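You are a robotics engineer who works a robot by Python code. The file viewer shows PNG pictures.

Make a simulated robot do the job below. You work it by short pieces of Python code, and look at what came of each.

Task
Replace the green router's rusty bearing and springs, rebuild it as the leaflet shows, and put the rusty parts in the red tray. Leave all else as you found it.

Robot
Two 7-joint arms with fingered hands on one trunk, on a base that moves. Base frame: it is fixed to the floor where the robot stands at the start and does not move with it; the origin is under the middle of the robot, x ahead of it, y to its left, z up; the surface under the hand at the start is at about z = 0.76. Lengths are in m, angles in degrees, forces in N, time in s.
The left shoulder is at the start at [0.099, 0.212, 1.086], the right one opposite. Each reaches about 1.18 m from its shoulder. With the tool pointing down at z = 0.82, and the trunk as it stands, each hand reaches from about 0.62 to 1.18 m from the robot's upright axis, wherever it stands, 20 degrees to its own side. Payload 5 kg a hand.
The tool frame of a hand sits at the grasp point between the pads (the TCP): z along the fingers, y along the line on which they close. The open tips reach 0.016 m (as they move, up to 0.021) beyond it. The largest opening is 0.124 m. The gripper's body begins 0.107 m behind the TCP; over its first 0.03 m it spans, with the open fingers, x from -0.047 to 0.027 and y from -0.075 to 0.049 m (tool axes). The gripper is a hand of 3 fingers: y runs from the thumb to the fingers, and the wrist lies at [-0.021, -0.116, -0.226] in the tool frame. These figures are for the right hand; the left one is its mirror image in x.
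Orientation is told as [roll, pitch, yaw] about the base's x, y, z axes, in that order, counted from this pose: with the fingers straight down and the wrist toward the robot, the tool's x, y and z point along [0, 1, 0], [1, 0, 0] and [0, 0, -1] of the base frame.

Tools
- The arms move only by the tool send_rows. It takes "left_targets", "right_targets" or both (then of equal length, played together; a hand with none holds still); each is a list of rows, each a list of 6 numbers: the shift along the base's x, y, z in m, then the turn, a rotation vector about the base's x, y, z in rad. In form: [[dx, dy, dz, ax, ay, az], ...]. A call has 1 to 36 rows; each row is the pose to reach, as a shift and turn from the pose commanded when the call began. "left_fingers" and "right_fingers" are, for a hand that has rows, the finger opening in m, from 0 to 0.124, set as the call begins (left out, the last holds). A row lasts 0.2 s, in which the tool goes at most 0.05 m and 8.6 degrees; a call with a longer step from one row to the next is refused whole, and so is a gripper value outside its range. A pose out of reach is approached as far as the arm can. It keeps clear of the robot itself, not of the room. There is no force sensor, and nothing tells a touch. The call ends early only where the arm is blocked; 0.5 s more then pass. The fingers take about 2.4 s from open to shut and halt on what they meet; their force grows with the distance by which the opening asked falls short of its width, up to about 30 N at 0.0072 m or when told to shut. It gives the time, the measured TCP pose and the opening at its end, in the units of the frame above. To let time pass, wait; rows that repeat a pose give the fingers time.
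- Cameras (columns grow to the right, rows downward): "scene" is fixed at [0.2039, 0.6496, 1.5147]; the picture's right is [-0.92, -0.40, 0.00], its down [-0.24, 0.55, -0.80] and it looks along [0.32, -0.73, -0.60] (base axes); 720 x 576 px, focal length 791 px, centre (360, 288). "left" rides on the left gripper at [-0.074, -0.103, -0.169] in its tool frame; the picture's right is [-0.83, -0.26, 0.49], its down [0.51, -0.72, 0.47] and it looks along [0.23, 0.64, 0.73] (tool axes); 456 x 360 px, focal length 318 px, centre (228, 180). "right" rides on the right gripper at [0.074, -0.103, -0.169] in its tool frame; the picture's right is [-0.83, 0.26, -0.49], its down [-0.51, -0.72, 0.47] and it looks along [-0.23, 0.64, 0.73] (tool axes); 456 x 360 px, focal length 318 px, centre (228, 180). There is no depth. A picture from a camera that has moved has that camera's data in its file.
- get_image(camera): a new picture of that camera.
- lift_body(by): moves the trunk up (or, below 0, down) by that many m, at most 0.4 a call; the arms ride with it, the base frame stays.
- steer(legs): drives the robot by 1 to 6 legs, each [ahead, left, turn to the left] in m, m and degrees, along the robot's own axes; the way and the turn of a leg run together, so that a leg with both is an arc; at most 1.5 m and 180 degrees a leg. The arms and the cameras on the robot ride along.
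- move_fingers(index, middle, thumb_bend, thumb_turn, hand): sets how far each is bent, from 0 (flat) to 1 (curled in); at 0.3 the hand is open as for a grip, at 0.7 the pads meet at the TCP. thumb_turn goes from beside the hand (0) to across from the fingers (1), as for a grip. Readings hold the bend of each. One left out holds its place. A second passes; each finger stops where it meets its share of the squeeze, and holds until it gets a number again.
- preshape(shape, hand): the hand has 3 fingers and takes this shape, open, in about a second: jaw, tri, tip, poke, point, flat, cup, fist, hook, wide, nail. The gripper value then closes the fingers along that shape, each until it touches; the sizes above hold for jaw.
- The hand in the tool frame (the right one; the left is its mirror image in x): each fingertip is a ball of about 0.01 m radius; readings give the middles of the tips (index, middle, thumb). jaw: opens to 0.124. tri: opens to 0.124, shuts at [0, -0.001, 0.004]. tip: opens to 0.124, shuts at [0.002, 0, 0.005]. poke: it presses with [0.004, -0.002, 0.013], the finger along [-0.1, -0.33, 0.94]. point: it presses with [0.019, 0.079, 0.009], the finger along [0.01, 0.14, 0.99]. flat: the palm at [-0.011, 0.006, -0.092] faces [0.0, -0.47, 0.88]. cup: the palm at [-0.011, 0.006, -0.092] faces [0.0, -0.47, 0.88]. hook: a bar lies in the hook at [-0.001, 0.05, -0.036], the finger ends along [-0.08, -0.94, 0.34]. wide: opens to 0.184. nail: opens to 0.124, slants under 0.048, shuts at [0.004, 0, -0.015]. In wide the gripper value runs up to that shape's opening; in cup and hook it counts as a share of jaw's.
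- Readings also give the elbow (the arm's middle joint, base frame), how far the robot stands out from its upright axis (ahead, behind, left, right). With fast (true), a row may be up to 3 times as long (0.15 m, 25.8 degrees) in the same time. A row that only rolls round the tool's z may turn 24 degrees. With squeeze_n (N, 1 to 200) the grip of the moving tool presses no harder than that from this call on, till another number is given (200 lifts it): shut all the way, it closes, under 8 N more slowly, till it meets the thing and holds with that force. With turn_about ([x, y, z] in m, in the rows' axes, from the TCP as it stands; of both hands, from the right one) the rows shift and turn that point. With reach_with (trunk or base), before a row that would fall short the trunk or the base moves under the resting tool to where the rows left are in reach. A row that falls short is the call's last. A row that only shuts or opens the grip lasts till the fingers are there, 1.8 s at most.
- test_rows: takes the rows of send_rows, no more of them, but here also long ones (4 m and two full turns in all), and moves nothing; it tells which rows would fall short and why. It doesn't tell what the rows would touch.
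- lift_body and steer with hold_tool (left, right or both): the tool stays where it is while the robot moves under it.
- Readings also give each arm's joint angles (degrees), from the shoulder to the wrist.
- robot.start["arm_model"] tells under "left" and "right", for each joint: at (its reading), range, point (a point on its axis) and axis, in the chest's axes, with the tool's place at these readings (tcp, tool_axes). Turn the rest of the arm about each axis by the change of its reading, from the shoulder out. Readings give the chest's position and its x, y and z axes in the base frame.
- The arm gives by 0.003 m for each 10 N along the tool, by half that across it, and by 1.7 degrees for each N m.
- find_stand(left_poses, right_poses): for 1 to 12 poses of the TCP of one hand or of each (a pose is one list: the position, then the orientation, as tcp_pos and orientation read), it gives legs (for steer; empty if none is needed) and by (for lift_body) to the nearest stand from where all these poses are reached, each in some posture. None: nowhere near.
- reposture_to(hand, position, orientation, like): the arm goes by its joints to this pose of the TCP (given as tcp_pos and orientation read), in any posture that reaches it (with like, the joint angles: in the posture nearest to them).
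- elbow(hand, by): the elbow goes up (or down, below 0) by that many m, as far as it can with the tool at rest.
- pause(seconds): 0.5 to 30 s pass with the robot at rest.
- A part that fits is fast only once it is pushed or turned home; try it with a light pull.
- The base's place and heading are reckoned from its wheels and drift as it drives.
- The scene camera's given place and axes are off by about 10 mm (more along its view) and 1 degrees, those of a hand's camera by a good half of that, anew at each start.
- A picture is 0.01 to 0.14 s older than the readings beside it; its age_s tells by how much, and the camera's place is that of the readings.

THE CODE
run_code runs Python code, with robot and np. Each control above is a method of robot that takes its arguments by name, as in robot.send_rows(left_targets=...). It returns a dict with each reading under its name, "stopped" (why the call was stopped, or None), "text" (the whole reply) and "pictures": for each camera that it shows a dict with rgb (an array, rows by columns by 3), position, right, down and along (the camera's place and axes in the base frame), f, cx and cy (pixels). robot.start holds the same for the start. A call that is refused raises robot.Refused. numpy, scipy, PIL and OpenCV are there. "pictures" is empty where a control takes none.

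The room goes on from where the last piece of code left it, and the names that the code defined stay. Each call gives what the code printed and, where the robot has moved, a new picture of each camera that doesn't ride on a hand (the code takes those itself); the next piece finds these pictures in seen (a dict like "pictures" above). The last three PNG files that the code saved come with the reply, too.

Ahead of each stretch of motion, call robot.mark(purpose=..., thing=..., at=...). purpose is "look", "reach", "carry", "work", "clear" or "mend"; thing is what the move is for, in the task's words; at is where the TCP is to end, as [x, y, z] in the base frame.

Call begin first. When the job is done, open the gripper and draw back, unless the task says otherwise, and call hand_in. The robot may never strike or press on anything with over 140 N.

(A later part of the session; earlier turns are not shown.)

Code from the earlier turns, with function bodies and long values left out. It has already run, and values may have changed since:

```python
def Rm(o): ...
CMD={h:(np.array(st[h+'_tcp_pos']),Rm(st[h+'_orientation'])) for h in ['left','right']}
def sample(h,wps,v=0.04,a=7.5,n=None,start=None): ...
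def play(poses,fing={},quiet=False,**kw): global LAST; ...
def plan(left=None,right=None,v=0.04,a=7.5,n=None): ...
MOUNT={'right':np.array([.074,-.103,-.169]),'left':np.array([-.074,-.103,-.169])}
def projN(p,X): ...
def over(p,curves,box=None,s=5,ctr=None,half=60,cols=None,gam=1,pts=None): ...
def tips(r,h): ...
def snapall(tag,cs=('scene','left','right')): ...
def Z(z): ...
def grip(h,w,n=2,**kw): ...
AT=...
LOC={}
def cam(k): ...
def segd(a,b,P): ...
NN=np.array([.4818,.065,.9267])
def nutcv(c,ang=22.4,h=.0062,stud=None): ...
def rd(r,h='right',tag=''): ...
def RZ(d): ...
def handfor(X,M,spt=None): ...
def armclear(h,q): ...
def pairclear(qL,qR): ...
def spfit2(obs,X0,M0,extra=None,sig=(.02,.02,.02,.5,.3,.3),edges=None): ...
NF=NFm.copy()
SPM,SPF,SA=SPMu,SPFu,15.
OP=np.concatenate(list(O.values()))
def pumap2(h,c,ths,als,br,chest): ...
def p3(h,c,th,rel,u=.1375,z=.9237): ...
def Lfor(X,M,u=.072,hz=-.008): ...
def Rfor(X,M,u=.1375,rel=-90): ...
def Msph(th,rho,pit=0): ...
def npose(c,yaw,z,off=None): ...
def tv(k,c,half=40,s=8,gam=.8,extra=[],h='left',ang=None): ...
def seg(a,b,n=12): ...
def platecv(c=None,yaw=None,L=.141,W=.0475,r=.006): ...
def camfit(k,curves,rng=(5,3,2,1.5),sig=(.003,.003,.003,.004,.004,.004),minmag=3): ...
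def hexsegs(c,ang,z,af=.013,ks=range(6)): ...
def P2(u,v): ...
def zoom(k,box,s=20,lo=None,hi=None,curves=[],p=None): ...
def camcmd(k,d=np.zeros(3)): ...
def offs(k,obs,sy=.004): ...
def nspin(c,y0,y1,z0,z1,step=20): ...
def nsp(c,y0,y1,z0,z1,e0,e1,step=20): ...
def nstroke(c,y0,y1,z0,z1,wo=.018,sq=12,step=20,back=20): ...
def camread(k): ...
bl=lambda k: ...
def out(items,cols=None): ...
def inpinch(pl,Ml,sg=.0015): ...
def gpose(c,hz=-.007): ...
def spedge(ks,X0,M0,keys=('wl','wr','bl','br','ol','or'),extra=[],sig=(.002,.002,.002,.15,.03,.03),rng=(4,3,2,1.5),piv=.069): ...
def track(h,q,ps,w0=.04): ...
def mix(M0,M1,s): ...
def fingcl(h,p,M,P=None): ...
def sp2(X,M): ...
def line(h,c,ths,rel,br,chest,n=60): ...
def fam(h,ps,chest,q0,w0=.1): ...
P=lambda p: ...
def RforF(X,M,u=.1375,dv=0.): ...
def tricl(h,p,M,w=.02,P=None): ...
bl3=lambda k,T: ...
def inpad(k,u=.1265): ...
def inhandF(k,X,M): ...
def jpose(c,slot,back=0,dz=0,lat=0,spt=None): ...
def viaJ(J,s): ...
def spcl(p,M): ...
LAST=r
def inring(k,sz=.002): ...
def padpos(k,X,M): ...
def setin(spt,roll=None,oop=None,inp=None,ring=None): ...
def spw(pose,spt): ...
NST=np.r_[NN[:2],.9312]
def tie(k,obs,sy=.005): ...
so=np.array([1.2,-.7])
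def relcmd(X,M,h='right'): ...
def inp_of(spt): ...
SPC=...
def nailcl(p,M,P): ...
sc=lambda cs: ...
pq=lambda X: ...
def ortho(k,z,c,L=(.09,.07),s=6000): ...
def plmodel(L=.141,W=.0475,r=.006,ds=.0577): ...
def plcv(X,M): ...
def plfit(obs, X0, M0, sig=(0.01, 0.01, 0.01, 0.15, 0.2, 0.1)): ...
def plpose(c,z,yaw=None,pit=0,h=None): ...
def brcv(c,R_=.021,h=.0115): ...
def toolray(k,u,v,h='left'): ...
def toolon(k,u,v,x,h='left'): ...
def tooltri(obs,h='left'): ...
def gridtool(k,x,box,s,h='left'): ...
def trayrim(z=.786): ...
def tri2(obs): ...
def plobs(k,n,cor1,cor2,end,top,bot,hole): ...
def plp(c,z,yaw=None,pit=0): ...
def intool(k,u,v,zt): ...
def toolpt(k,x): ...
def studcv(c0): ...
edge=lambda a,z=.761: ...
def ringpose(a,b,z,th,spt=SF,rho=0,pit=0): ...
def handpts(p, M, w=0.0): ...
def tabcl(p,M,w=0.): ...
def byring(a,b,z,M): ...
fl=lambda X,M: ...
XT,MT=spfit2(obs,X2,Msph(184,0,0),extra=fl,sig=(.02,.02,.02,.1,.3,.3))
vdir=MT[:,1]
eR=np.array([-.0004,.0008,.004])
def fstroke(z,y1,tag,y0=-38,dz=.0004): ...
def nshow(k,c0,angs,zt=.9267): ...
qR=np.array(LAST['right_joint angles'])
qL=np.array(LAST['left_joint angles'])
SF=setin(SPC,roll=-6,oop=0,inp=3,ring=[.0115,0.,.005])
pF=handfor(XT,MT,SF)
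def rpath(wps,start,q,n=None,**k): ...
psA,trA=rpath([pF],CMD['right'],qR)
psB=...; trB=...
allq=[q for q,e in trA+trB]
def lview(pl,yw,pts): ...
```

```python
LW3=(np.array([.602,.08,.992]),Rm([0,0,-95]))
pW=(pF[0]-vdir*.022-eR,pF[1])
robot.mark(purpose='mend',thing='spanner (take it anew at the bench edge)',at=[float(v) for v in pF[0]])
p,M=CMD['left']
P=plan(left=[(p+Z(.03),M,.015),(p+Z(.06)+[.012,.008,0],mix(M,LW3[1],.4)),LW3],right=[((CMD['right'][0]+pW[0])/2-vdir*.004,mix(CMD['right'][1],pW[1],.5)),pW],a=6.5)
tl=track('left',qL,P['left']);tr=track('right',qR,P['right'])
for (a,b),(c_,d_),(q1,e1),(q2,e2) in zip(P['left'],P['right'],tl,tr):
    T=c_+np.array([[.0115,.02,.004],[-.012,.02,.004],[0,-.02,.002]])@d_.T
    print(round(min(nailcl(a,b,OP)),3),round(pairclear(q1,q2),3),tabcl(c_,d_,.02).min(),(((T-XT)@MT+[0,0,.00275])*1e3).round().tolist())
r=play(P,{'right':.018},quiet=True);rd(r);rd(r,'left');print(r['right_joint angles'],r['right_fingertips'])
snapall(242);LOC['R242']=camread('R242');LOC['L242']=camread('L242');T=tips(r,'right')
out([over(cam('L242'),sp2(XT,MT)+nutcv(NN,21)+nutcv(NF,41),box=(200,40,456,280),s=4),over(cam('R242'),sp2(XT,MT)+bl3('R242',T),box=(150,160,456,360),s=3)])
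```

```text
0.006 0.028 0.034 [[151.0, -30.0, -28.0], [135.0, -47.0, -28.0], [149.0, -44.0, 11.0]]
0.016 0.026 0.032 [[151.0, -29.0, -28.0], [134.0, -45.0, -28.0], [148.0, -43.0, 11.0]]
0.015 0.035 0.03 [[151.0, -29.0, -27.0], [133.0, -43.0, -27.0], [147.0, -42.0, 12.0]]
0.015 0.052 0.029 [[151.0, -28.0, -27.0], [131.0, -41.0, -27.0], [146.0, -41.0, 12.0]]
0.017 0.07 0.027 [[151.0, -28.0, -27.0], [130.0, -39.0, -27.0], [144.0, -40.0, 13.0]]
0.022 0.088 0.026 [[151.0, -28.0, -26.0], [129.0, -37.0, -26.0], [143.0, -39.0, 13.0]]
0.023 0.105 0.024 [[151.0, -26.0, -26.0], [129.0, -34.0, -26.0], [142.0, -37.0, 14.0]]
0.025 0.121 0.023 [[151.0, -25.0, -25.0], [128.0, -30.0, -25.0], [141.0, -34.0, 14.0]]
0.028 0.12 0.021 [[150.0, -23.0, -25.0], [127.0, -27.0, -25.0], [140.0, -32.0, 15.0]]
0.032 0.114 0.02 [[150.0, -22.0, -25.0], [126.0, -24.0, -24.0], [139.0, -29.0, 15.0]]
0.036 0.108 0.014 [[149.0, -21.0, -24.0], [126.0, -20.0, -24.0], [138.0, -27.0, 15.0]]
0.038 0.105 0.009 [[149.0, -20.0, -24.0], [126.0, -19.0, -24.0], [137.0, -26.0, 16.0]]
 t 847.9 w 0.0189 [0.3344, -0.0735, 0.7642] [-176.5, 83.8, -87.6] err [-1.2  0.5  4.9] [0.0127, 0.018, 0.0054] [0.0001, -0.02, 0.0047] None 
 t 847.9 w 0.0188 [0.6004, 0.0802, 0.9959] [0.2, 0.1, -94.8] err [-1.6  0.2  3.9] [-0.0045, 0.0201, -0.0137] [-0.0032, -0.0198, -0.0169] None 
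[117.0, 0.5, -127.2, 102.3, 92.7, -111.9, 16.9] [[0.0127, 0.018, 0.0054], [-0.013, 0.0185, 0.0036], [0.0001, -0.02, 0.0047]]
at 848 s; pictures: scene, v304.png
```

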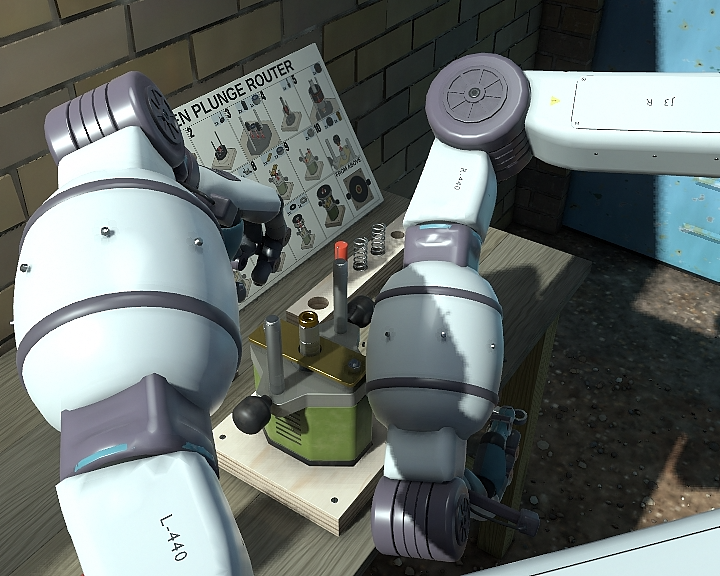

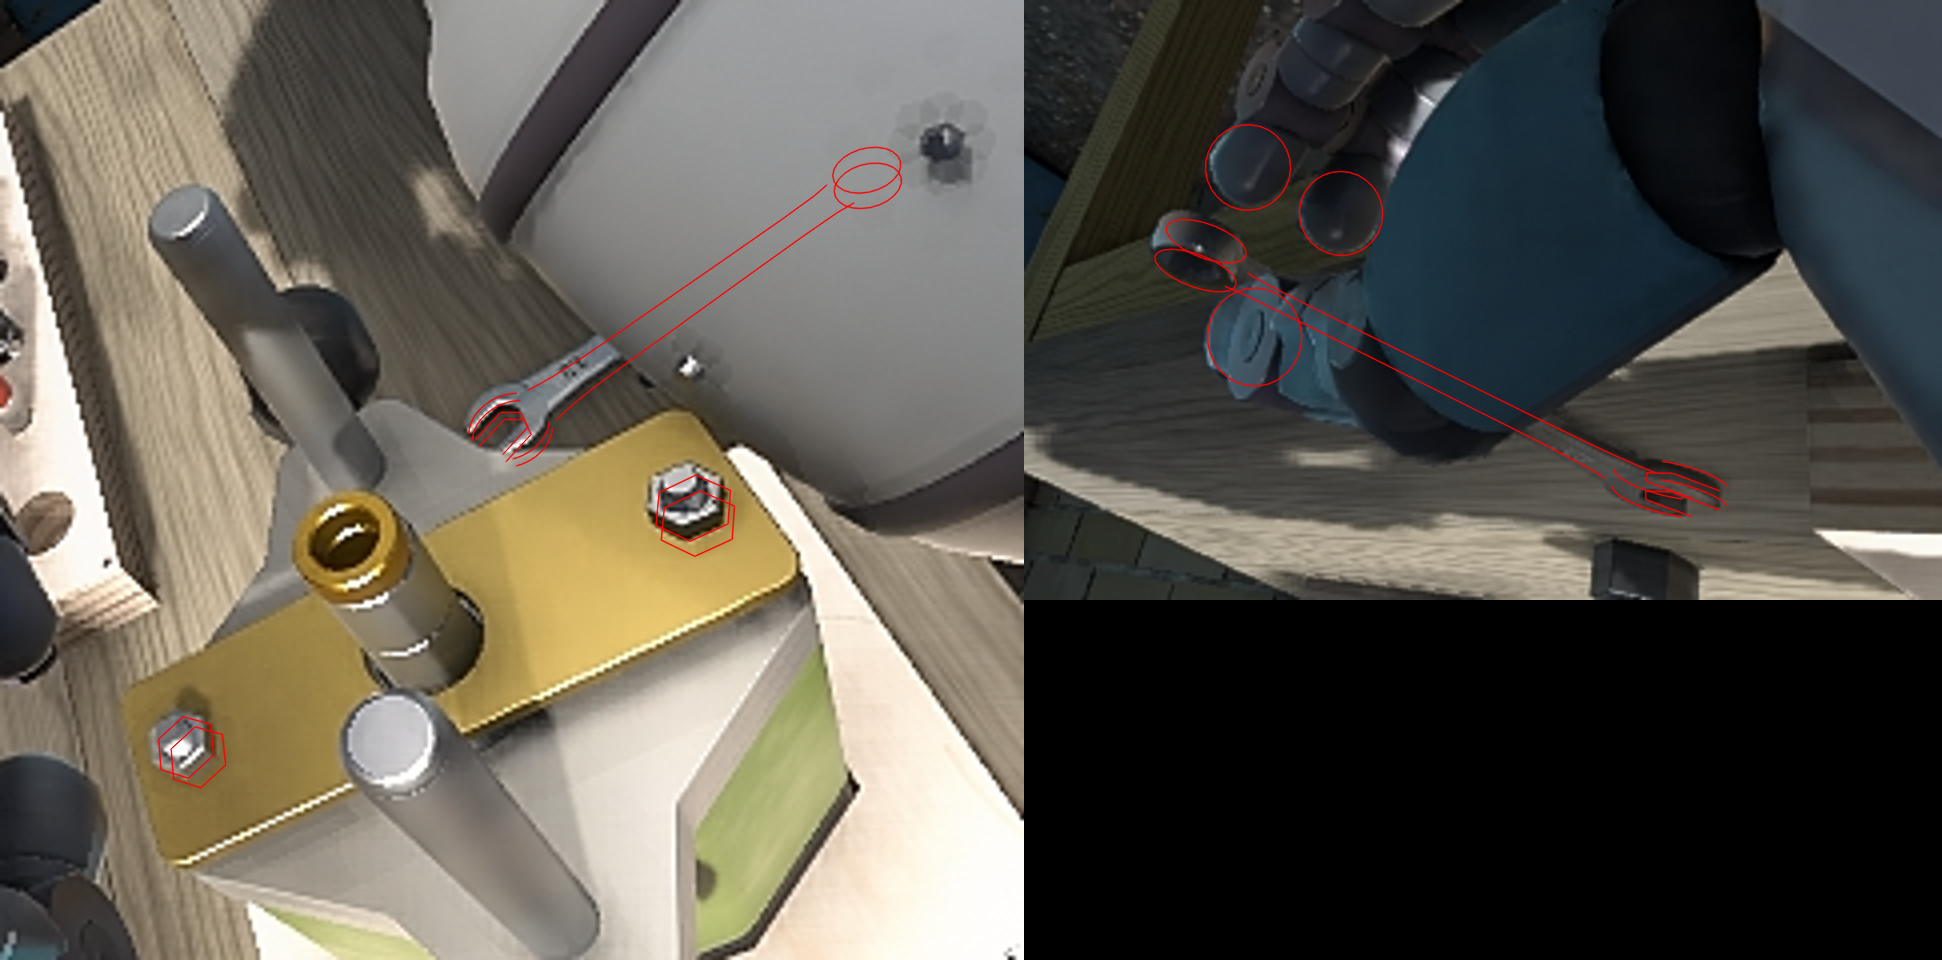

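```python
padpos('R242',XT,MT)
out([zoom('R242',(185,195,285,295),9,curves=sp2(XT,MT)+bl3('R242',T),hi=130),zoom('R242',(185,195,285,295),9,hi=130),zoom('S242',(490,395,540,445),12,curves=sc(sp2(XT,MT)+bl3('S242',T))),zoom('S242',(490,395,540,445),12)],2)
```

```text
tips in spanner frame (u,v,w from mid-plane) mm [[151.6, -19.5, -17.0], [125.8, -19.9, -17.5], [139.0, -23.5, 20.8]]
at 848 s; pictures: v305.png
```

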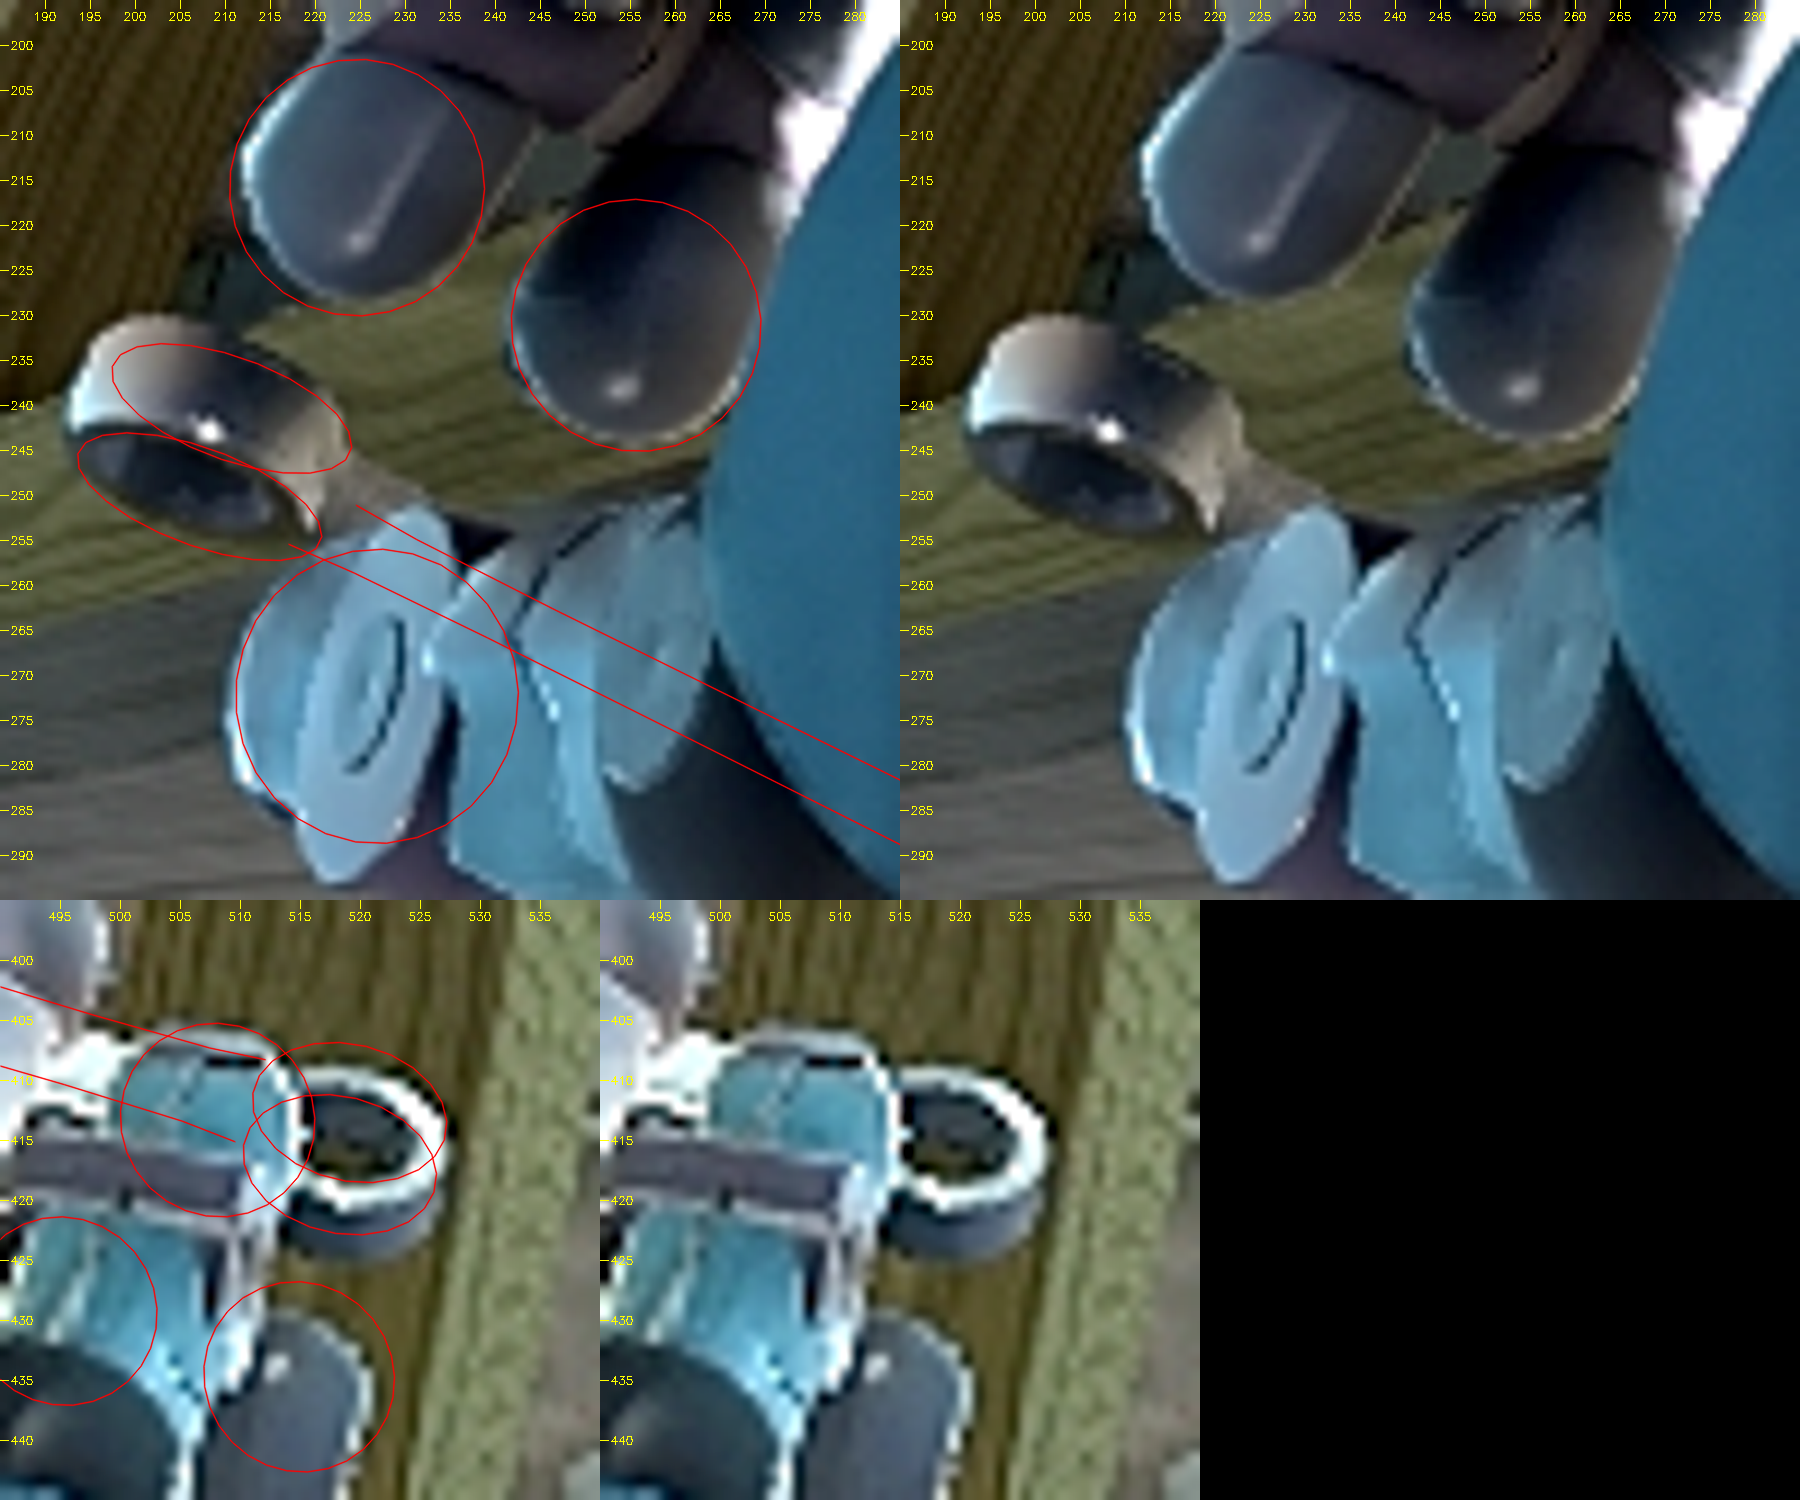

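```python
fl=lambda X,M:[(X[2]-.7660)/.001,(M[2,0]+.005)/.01,M[2,1]/.01,*((X-XT)[:2]/.001)]
XT2,MT2=spfit2([('R242','ring',206.4,248.),('S242','ring',519.4+1.3,414.5-1.5,.7)],XT,MT,extra=fl,sig=(.02,.02,.02,.1,.3,.3))
padpos('R242',XT2,MT2)
Tl=(T-XT2)@MT2+[0,0,.00275]
d=MT2@(np.array([.1497,.002,-.0158])-Tl[0]);print(d)
p,M=CMD['right'];print(tabcl(np.array(LAST['right_tcp_pos'])+d,M,.018))
r=play({'right':sample('right',[(p+d*[.8,.8,0]-Z(.0005),M,.007),(p+d,M,.003)])},quiet=True);rd(r)
snapall(243);LOC['R243']=camread('R243');T=tips(r,'right');padpos('R243',XT2,MT2)
out([zoom('R243',(185,195,285,295),9,curves=sp2(XT2,MT2)+bl3('R243',T),hi=130),zoom('R243',(335,295,420,350),9,curves=sp2(XT2,MT2),hi=130),zoom('S243',(490,385,540,445),12)],3)
```

```text
res [-0.8  0.1 -2.4  0.4 -0.3 -0.5  0.  -0.6 -0. ] sd [0.0005 0.001  0.0009 0.01   0.0067 0.0131]
X [ 0.4732 -0.0948  0.7657] roll,pitch,yaw [   0.     0.6 -177. ]
tips in spanner frame (u,v,w from mid-plane) mm [[150.7, -22.2, -14.6], [125.0, -22.2, -15.4], [137.7, -26.1, 23.1]]
[ 0.0023 -0.0241 -0.0012]
[0.041 0.016 0.036 0.013 0.039 0.026 0.004]
 t 849.4 w 0.0189 [0.3383, -0.0964, 0.7616] [-176.5, 83.9, -87.7] err [0.4 1.7 3.5] [0.0127, 0.018, 0.0054] [0.0001, -0.02, 0.0047] None 
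tips in spanner frame (u,v,w from mid-plane) mm [[148.0, 0.8, -17.2], [122.3, 0.9, -18.0], [135.0, -3.0, 20.4]]
at 849 s; pictures: scene, v306.png
```

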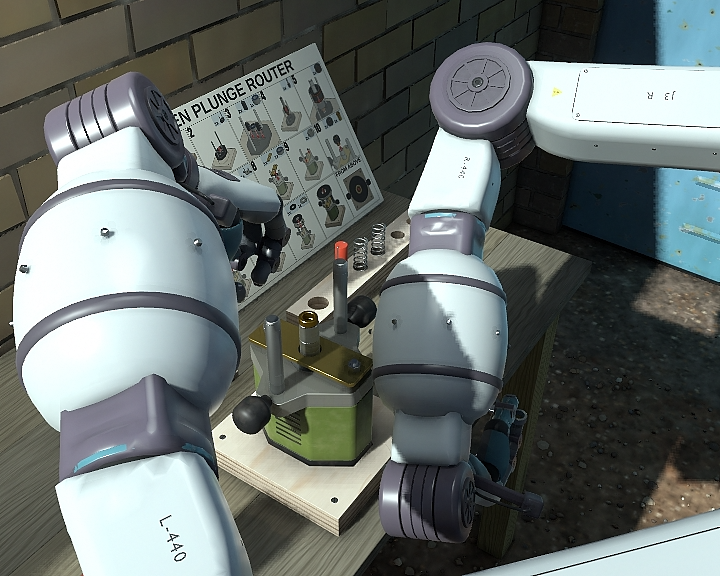

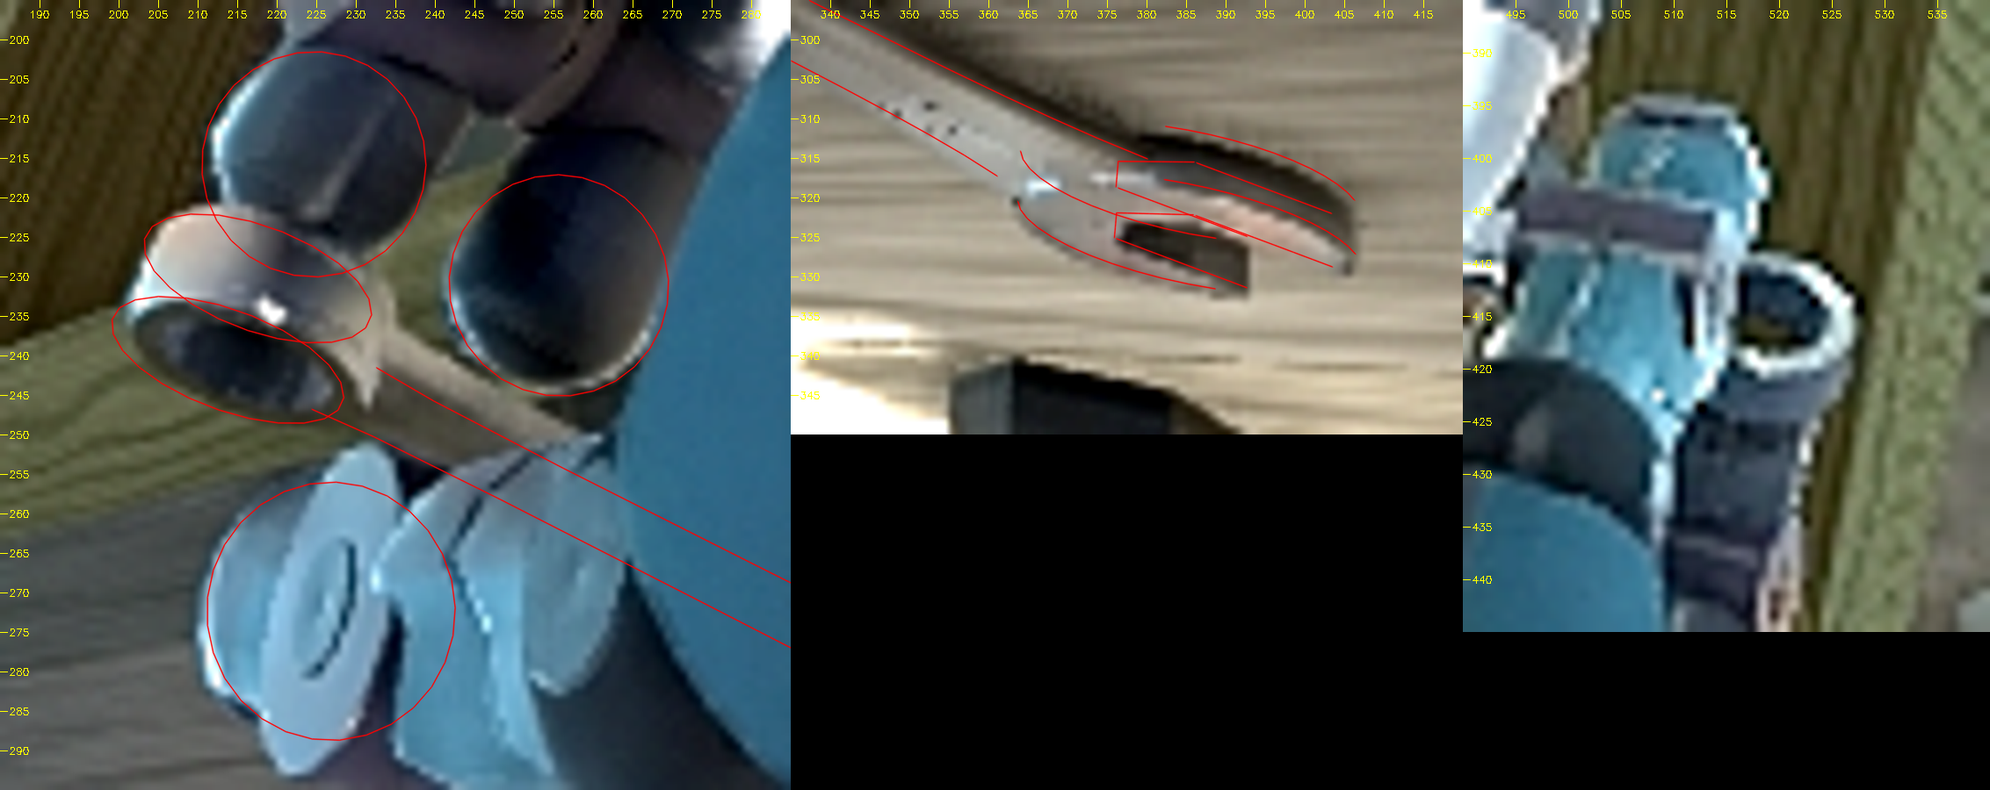

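```python
p,M=CMD['right'];p=p+Z(.002)+MT2[:,0]*.0004
r=play({'right':[(p,M)]*3},{'right':0.},quiet=True,squeeze_n=6);rd(r);print(r['right_fingertips'])
r=grip('right',0.,n=1,squeeze_n=22)
snapall(244);LOC['R244']=camread('R244');T=tips(r,'right')
out([zoom('R244',(185,195,285,295),9,curves=sp2(XT2,MT2)+bl3('R244',T),hi=130),zoom('R244',(335,295,420,350),9,curves=sp2(XT2,MT2),hi=130),zoom('S244',(490,385,540,445),12)],3)
```

```text
t 850.5 w 0.0046 [0.3376, -0.0958, 0.7643] [-176.5, 83.9, -87.6] err [0.1 2.3 4.2] [0.0123, 0.0102, 0.0048] [0.0009, -0.0163, 0.0039] None 
[[0.0123, 0.0102, 0.0048], [-0.0114, 0.0101, 0.0051], [0.0009, -0.0163, 0.0039]]
right t 851.2 w 0.0012 tips [[0.013, 0.008, 0.0047], [-0.0126, 0.0098, 0.0041], [-0.0024, -0.0101, 0.0033]] err [0.1 2.4 4.2] [-176.9, 83.9, -88.0] None
at 851 s; pictures: scene, v307.png
```

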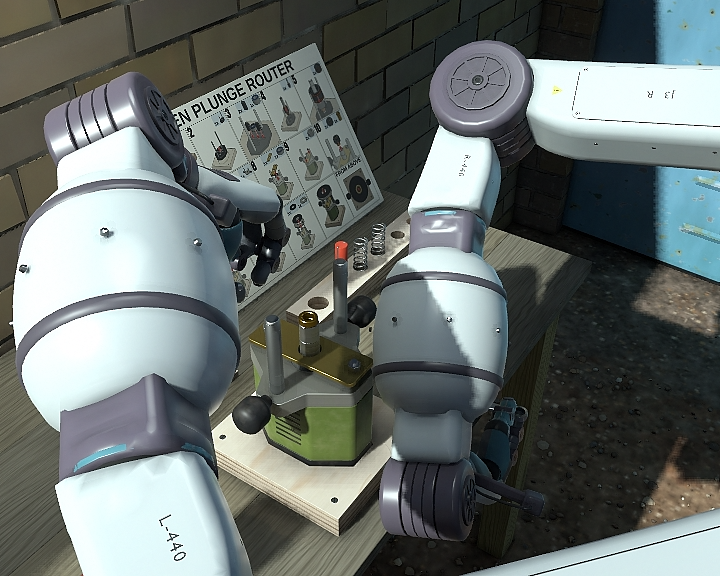

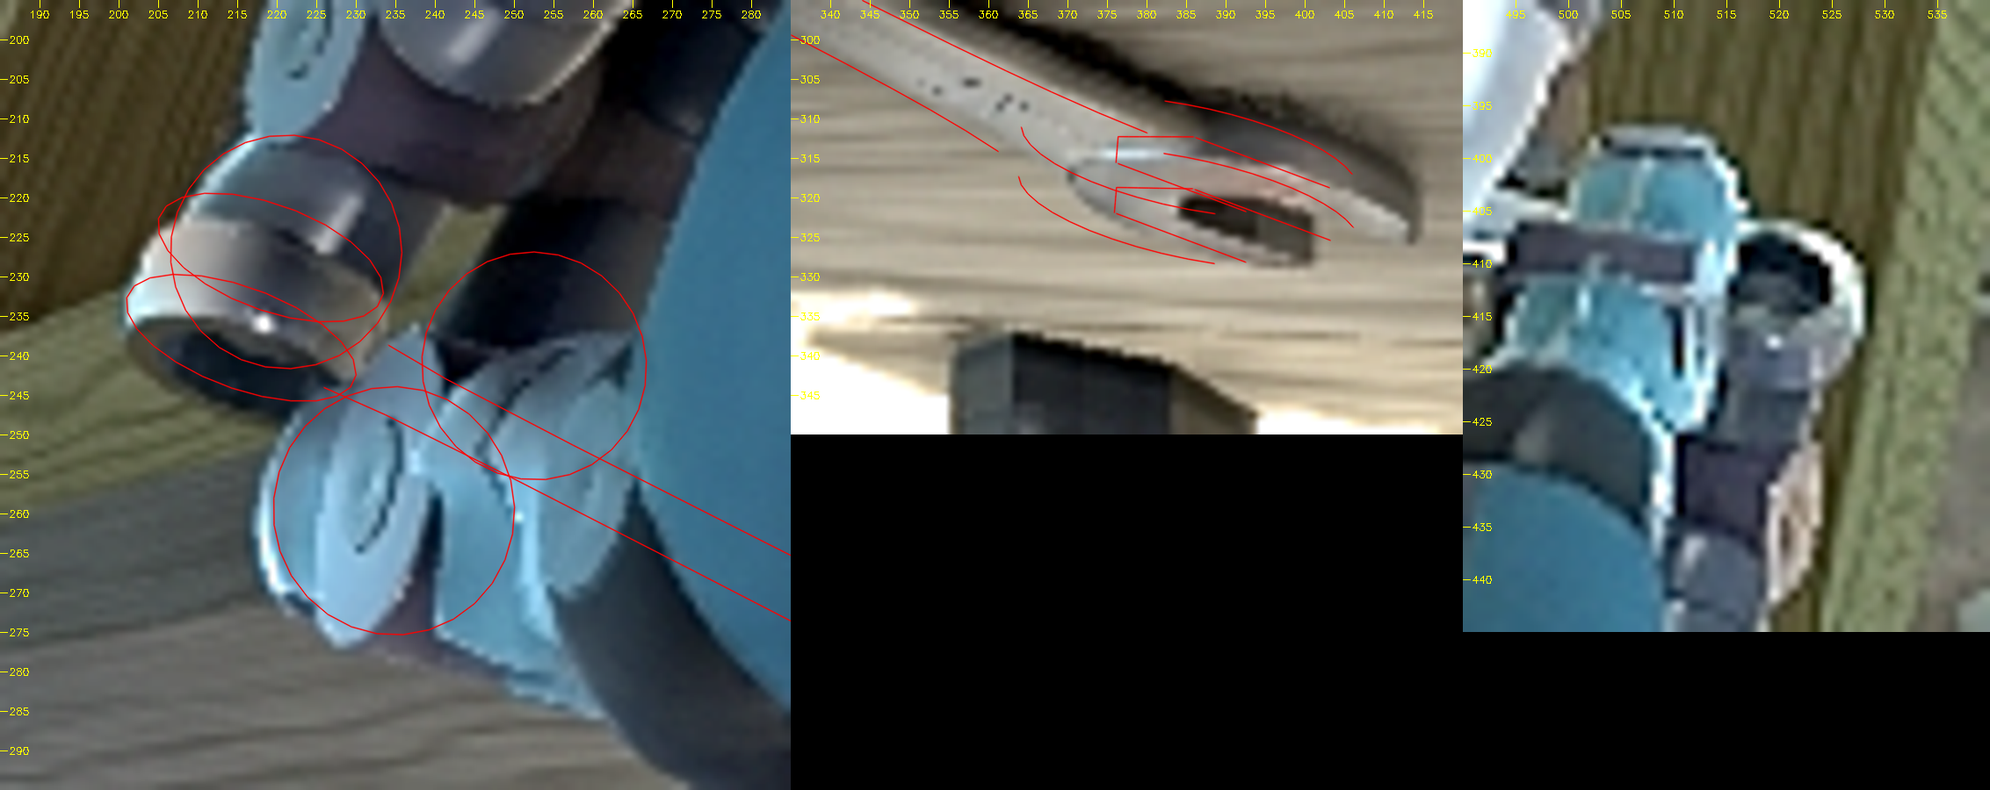

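```python
SPF['tro']=SPF['tr']
X3,M3=spfit2([('R244','tr',413.5,325.5),('R244','tl',400.8,328.3),('R244','tlb',400.8,322),('R244','ring',214.5,241.7,.7),('S244','ring',520.3+1.3,411.7-1.5,1.)],XT2,MT2,extra=lambda X,M:[(X[2]-.7665)/.0015],sig=(.02,.02,.02,.1,.3,.3))
inhandF('R244',X3,M3);padpos('R244',X3,M3)
pr=np.array(LAST['right_tcp_pos']);Mc=CMD['right'][1];SR=(Mc.T@(X3-pr),Mc.T@M3)   # relative to the reading
SPC=(SR[0]+Mc.T@np.array([0,.002,.003]),SR[1])
SLN=-129
p,M=CMD['right'];pB=jpose(NN,SLN,.026,.010,spt=SPC)
wps=[(p+Z(.02),M,.01),(p+Z(.10)+[-.01,0,0],M),(p+Z(.165)+[-.005,.035,0],mix(M,pB[1],.55)),pB+(.03,)]
ps=sample('right',wps);qR=np.array(LAST['right_joint angles']);qL=np.array(LAST['left_joint angles'])
for (a,b),(q,e) in zip(ps,track('right',qR,ps)):
    X_,M_=spw((a,b),SPC);print(X_.round(3),round(e,4),q.round(),'pair',round(pairclear(qL,q),3),'sp',round(segd(X_-M_[:,0]*.005,X_+M_[:,0]*.15,OP).min()-.012,3),'tab',tabcl(a,b).min(),round(tricl('right',a,b,0),3))
```

```text
res [-1.5 -0.2  0.7 -0.9  0.8  1.2 -0.8  0.4 -2.2  1.6 -0. ] sd [0.0008 0.0007 0.0004 0.0294 0.0067 0.0131]
X [ 0.4724 -0.0876  0.7665] roll,pitch,yaw [  -2.5   -0.4 -174.5]
R244 ring mid in tool [0.0139 0.0002 0.0065] seat [-0.1346  0.0004 -0.0107] rot [-8.5 -0.1  6.6]
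tips in spanner frame (u,v,w from mid-plane) mm [[148.4, -0.5, -8.0], [122.9, 2.1, -9.4], [133.0, -2.8, 10.0]]
[ 0.472 -0.088  0.771] 0.0 [ 123.   -1. -133.  105.   96. -105.   17.] pair 0.114 sp 0.074 tab 0.003 0.106
[ 0.472 -0.088  0.78 ] 0.0 [ 124.   -1. -134.  106.   97. -104.   16.] pair 0.11 sp 0.071 tab 0.003 0.106
[ 0.471 -0.088  0.798] 0.0 [ 127.   -2. -134.  108.   99. -103.   17.] pair 0.107 sp 0.07 tab 0.005 0.11
[ 0.466 -0.088  0.834] 0.0 [ 131.   -2. -133.  111.  103. -103.   17.] pair 0.106 sp 0.075 tab 0.022 0.112
[ 0.462 -0.085  0.868] 0.0 [ 136.   -2. -132.  113.  106. -102.   16.] pair 0.111 sp 0.049 tab 0.05 0.118
[ 0.462 -0.055  0.895] 0.0 [ 140.   -6. -131.  116.  105. -102.   14.] pair 0.128 sp 0.025 tab 0.078 0.123
[ 0.46  -0.026  0.921] 0.0 [ 144.   -9. -130.  119.  105. -102.   11.] pair 0.133 sp 0.022 tab 0.105 0.126
[0.461 0.003 0.933] 0.0 [ 146.  -11. -129.  120.  102. -102.    8.] pair 0.139 sp 0.009 tab 0.117 0.124
[0.465 0.032 0.935] 0.0 [ 146.  -13. -128.  120.   98. -102.    6.] pair 0.144 sp 0.006 tab 0.117 0.112
[0.465 0.045 0.936] 0.0 [ 146.  -13. -128.  121.   96. -103.    4.] pair 0.147 sp 0.004 tab 0.118 0.104
at 851 s; pictures: none, as the robot has not moved
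```

```python
pB=jpose(NN,SLN,.026,.012,spt=SPC)
wps=[(p+Z(.02)+[-.002,0,0],M,.012),(p+Z(.11)+[-.012,0,0],M),(p+Z(.172)+[-.012,.012,0],mix(M,pB[1],.35)),pB+(.035,)]
ps=sample('right',wps)
print([round(segd(X_-M_[:,0]*.005,X_+M_[:,0]*.15,OP).min()-.012,3) for X_,M_ in [spw(a,SPC) for a in ps]])
robot.mark(purpose='carry',thing='spanner to the near plate nut',at=[float(v) for v in jpose(NN,SLN,0,0,spt=SPC)[0]])
r=play({'right':ps},quiet=True);rd(r);print(r['right_fingertips'],r['right_joint angles'])
snapall(245);LOC['R245']=camread('R245');LOC['L245']=camread('L245')
Xe,Me=spw(CMD['right'],SPC);cv0=nutcv(NN,21,stud=.9312)
out([zoom('L245',(345,105,456,200),9,curves=sp2(Xe,Me)+cv0),zoom('R245',(350,290,456,360),9,curves=sp2(Xe,Me)+cv0),zoom('S245',(335,335,420,395),10,curves=sc(sp2(Xe,Me))),zoom('R245',(195,215,245,260),14,curves=sp2(Xe,Me))],2)
```

```text
[np.float64(0.074), np.float64(0.071), np.float64(0.072), np.float64(0.065), np.float64(0.04), np.float64(0.028), np.float64(0.033), np.float64(0.015), np.float64(0.01), np.float64(0.006)]
 t 853.7 w 0.002 [0.3564, -0.0299, 0.9355] [-174.8, 81.4, -55.4] err [1.9 2.5 3.3] [0.013, 0.008, 0.0047] [-0.0014, -0.0101, 0.0033] None 
[[0.013, 0.008, 0.0047], [-0.0133, 0.0095, 0.0041], [-0.0014, -0.0101, 0.0033]] [137.0, -6.5, -121.6, 120.5, 90.6, -115.2, 4.2]
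at 854 s; pictures: scene, v308.png
```

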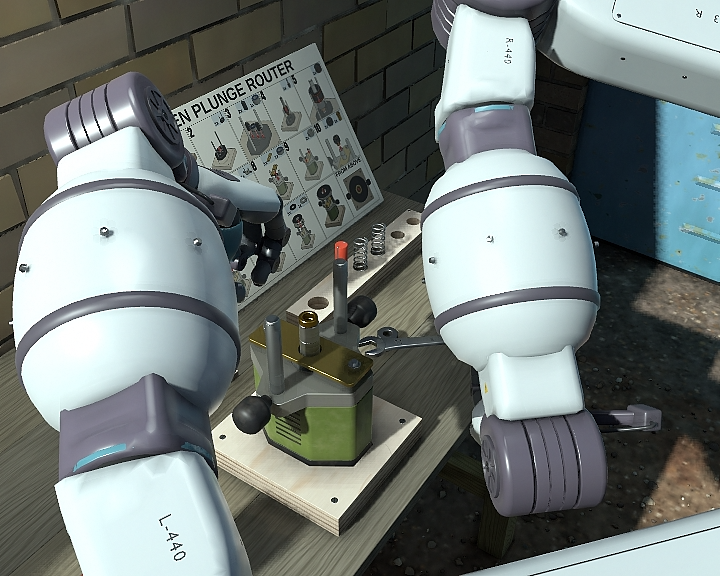

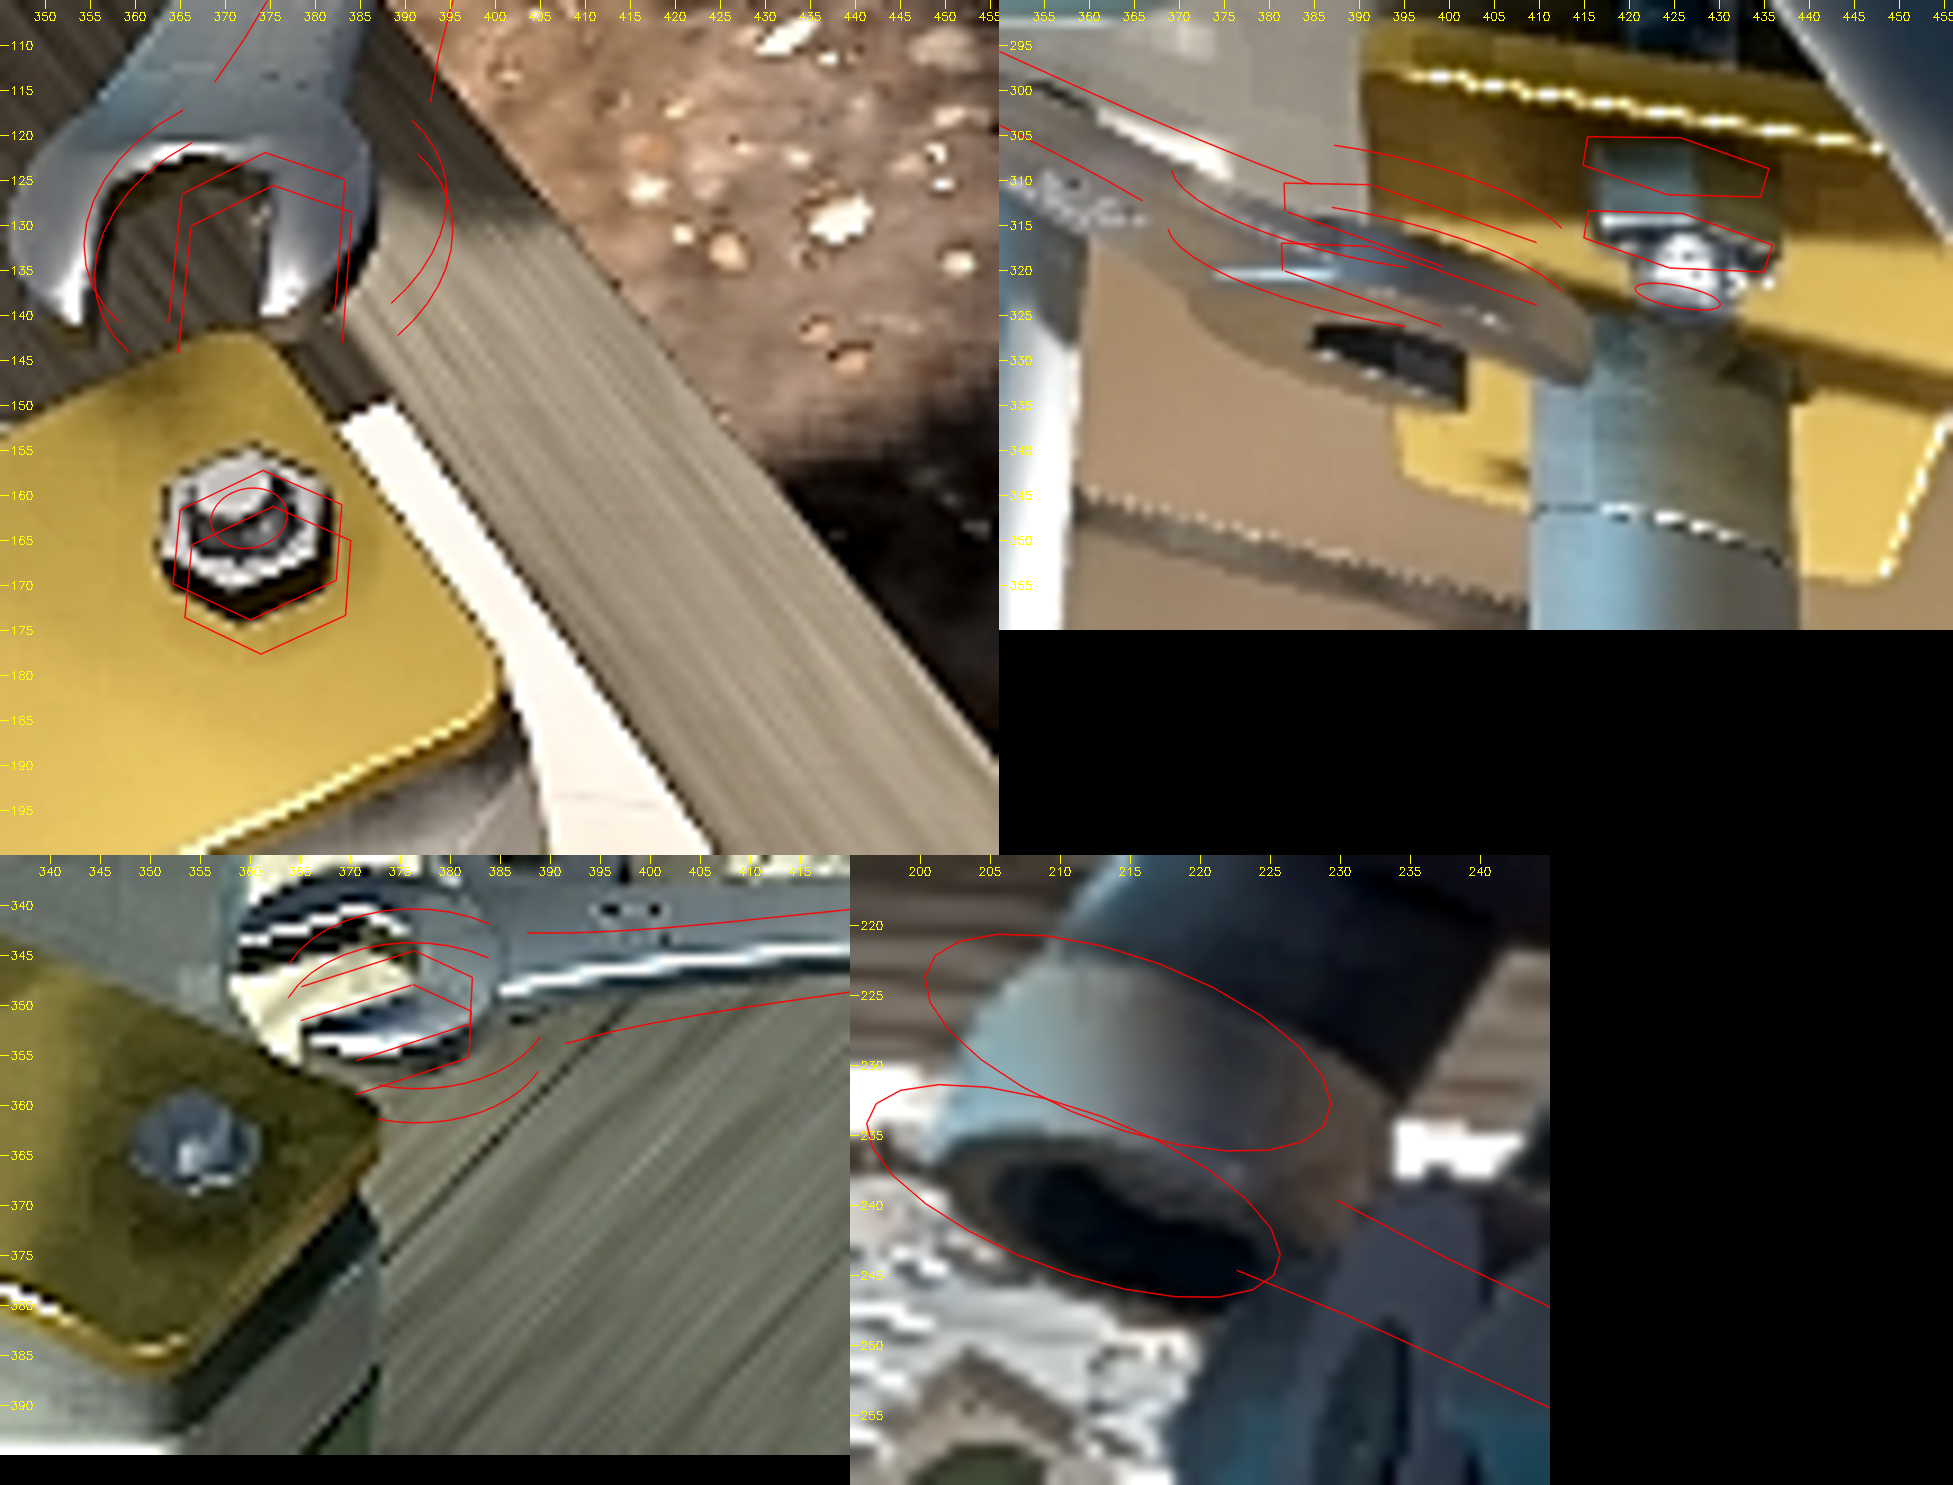

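```python
tie('L245',[(NST,(371,159.2))]);tie('R245',[(NST,(426.3,324.3))])
obs=[('L245','tl',354.3,141,1.),('L245','tr',374,140,1.),('L245','cl',356.5,125.3,.7),('L245','cr',375,124.3,.7),('L245','apex',366,121,.7),('R245','tr',414.5,333,.7),('R245','tl',401.8,335.6),('R245','tlb',401.8,329.2),('R245','ring',214.3,241.3,.7),('S245','tl',358.7-so[0],343.5-so[1],1.),('S245','tr',365.3-so[0],353-so[1],1.)]
X4,M4=spfit2(obs,Xe,Me);SPC=relcmd(X4,M4);print(inp_of(SPC),SPC[0]+SPC[1]@[.1495,0,-.00275])
cv0=nutcv(NN,21,stud=.9312)
out([zoom('L245',(335,105,410,185),11,curves=sp2(X4,M4)+cv0),zoom('R245',(350,290,456,360),9,curves=sp2(X4,M4)+cv0),zoom('S245',(335,330,420,380),10,curves=sc(sp2(X4,M4))),zoom('L245',(355,148,390,180),20,curves=cv0)],2)
```

```text
L245 hand offset mm [ 0.3  1.5 -1. ] [ 0.15 -0.2  -0.26] res [0.2 0.5]
R245 hand offset mm [-0.2 -0.4 -0.5] [-0.07  0.09 -0.05] res [-0.1 -0.1]
res [ 0.2 -0.5  0.7 -1.1  0.   0.1 -0.6 -1.  -0.5  0.3 -1.8 -1.2  0.5 -1.   0.8  1.3  1.8  0.7  0.9  0.8  0.5 -0.4] sd [0.0002 0.0002 0.0002 0.0326 0.0057 0.0121]
X [0.4711 0.045  0.9418] roll,pitch,yaw [   1.1    2.4 -142.5]
[-7.3854  2.5817  7.7664] [0.0082 0.001  0.011 ]
at 854 s; pictures: v309.png
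```

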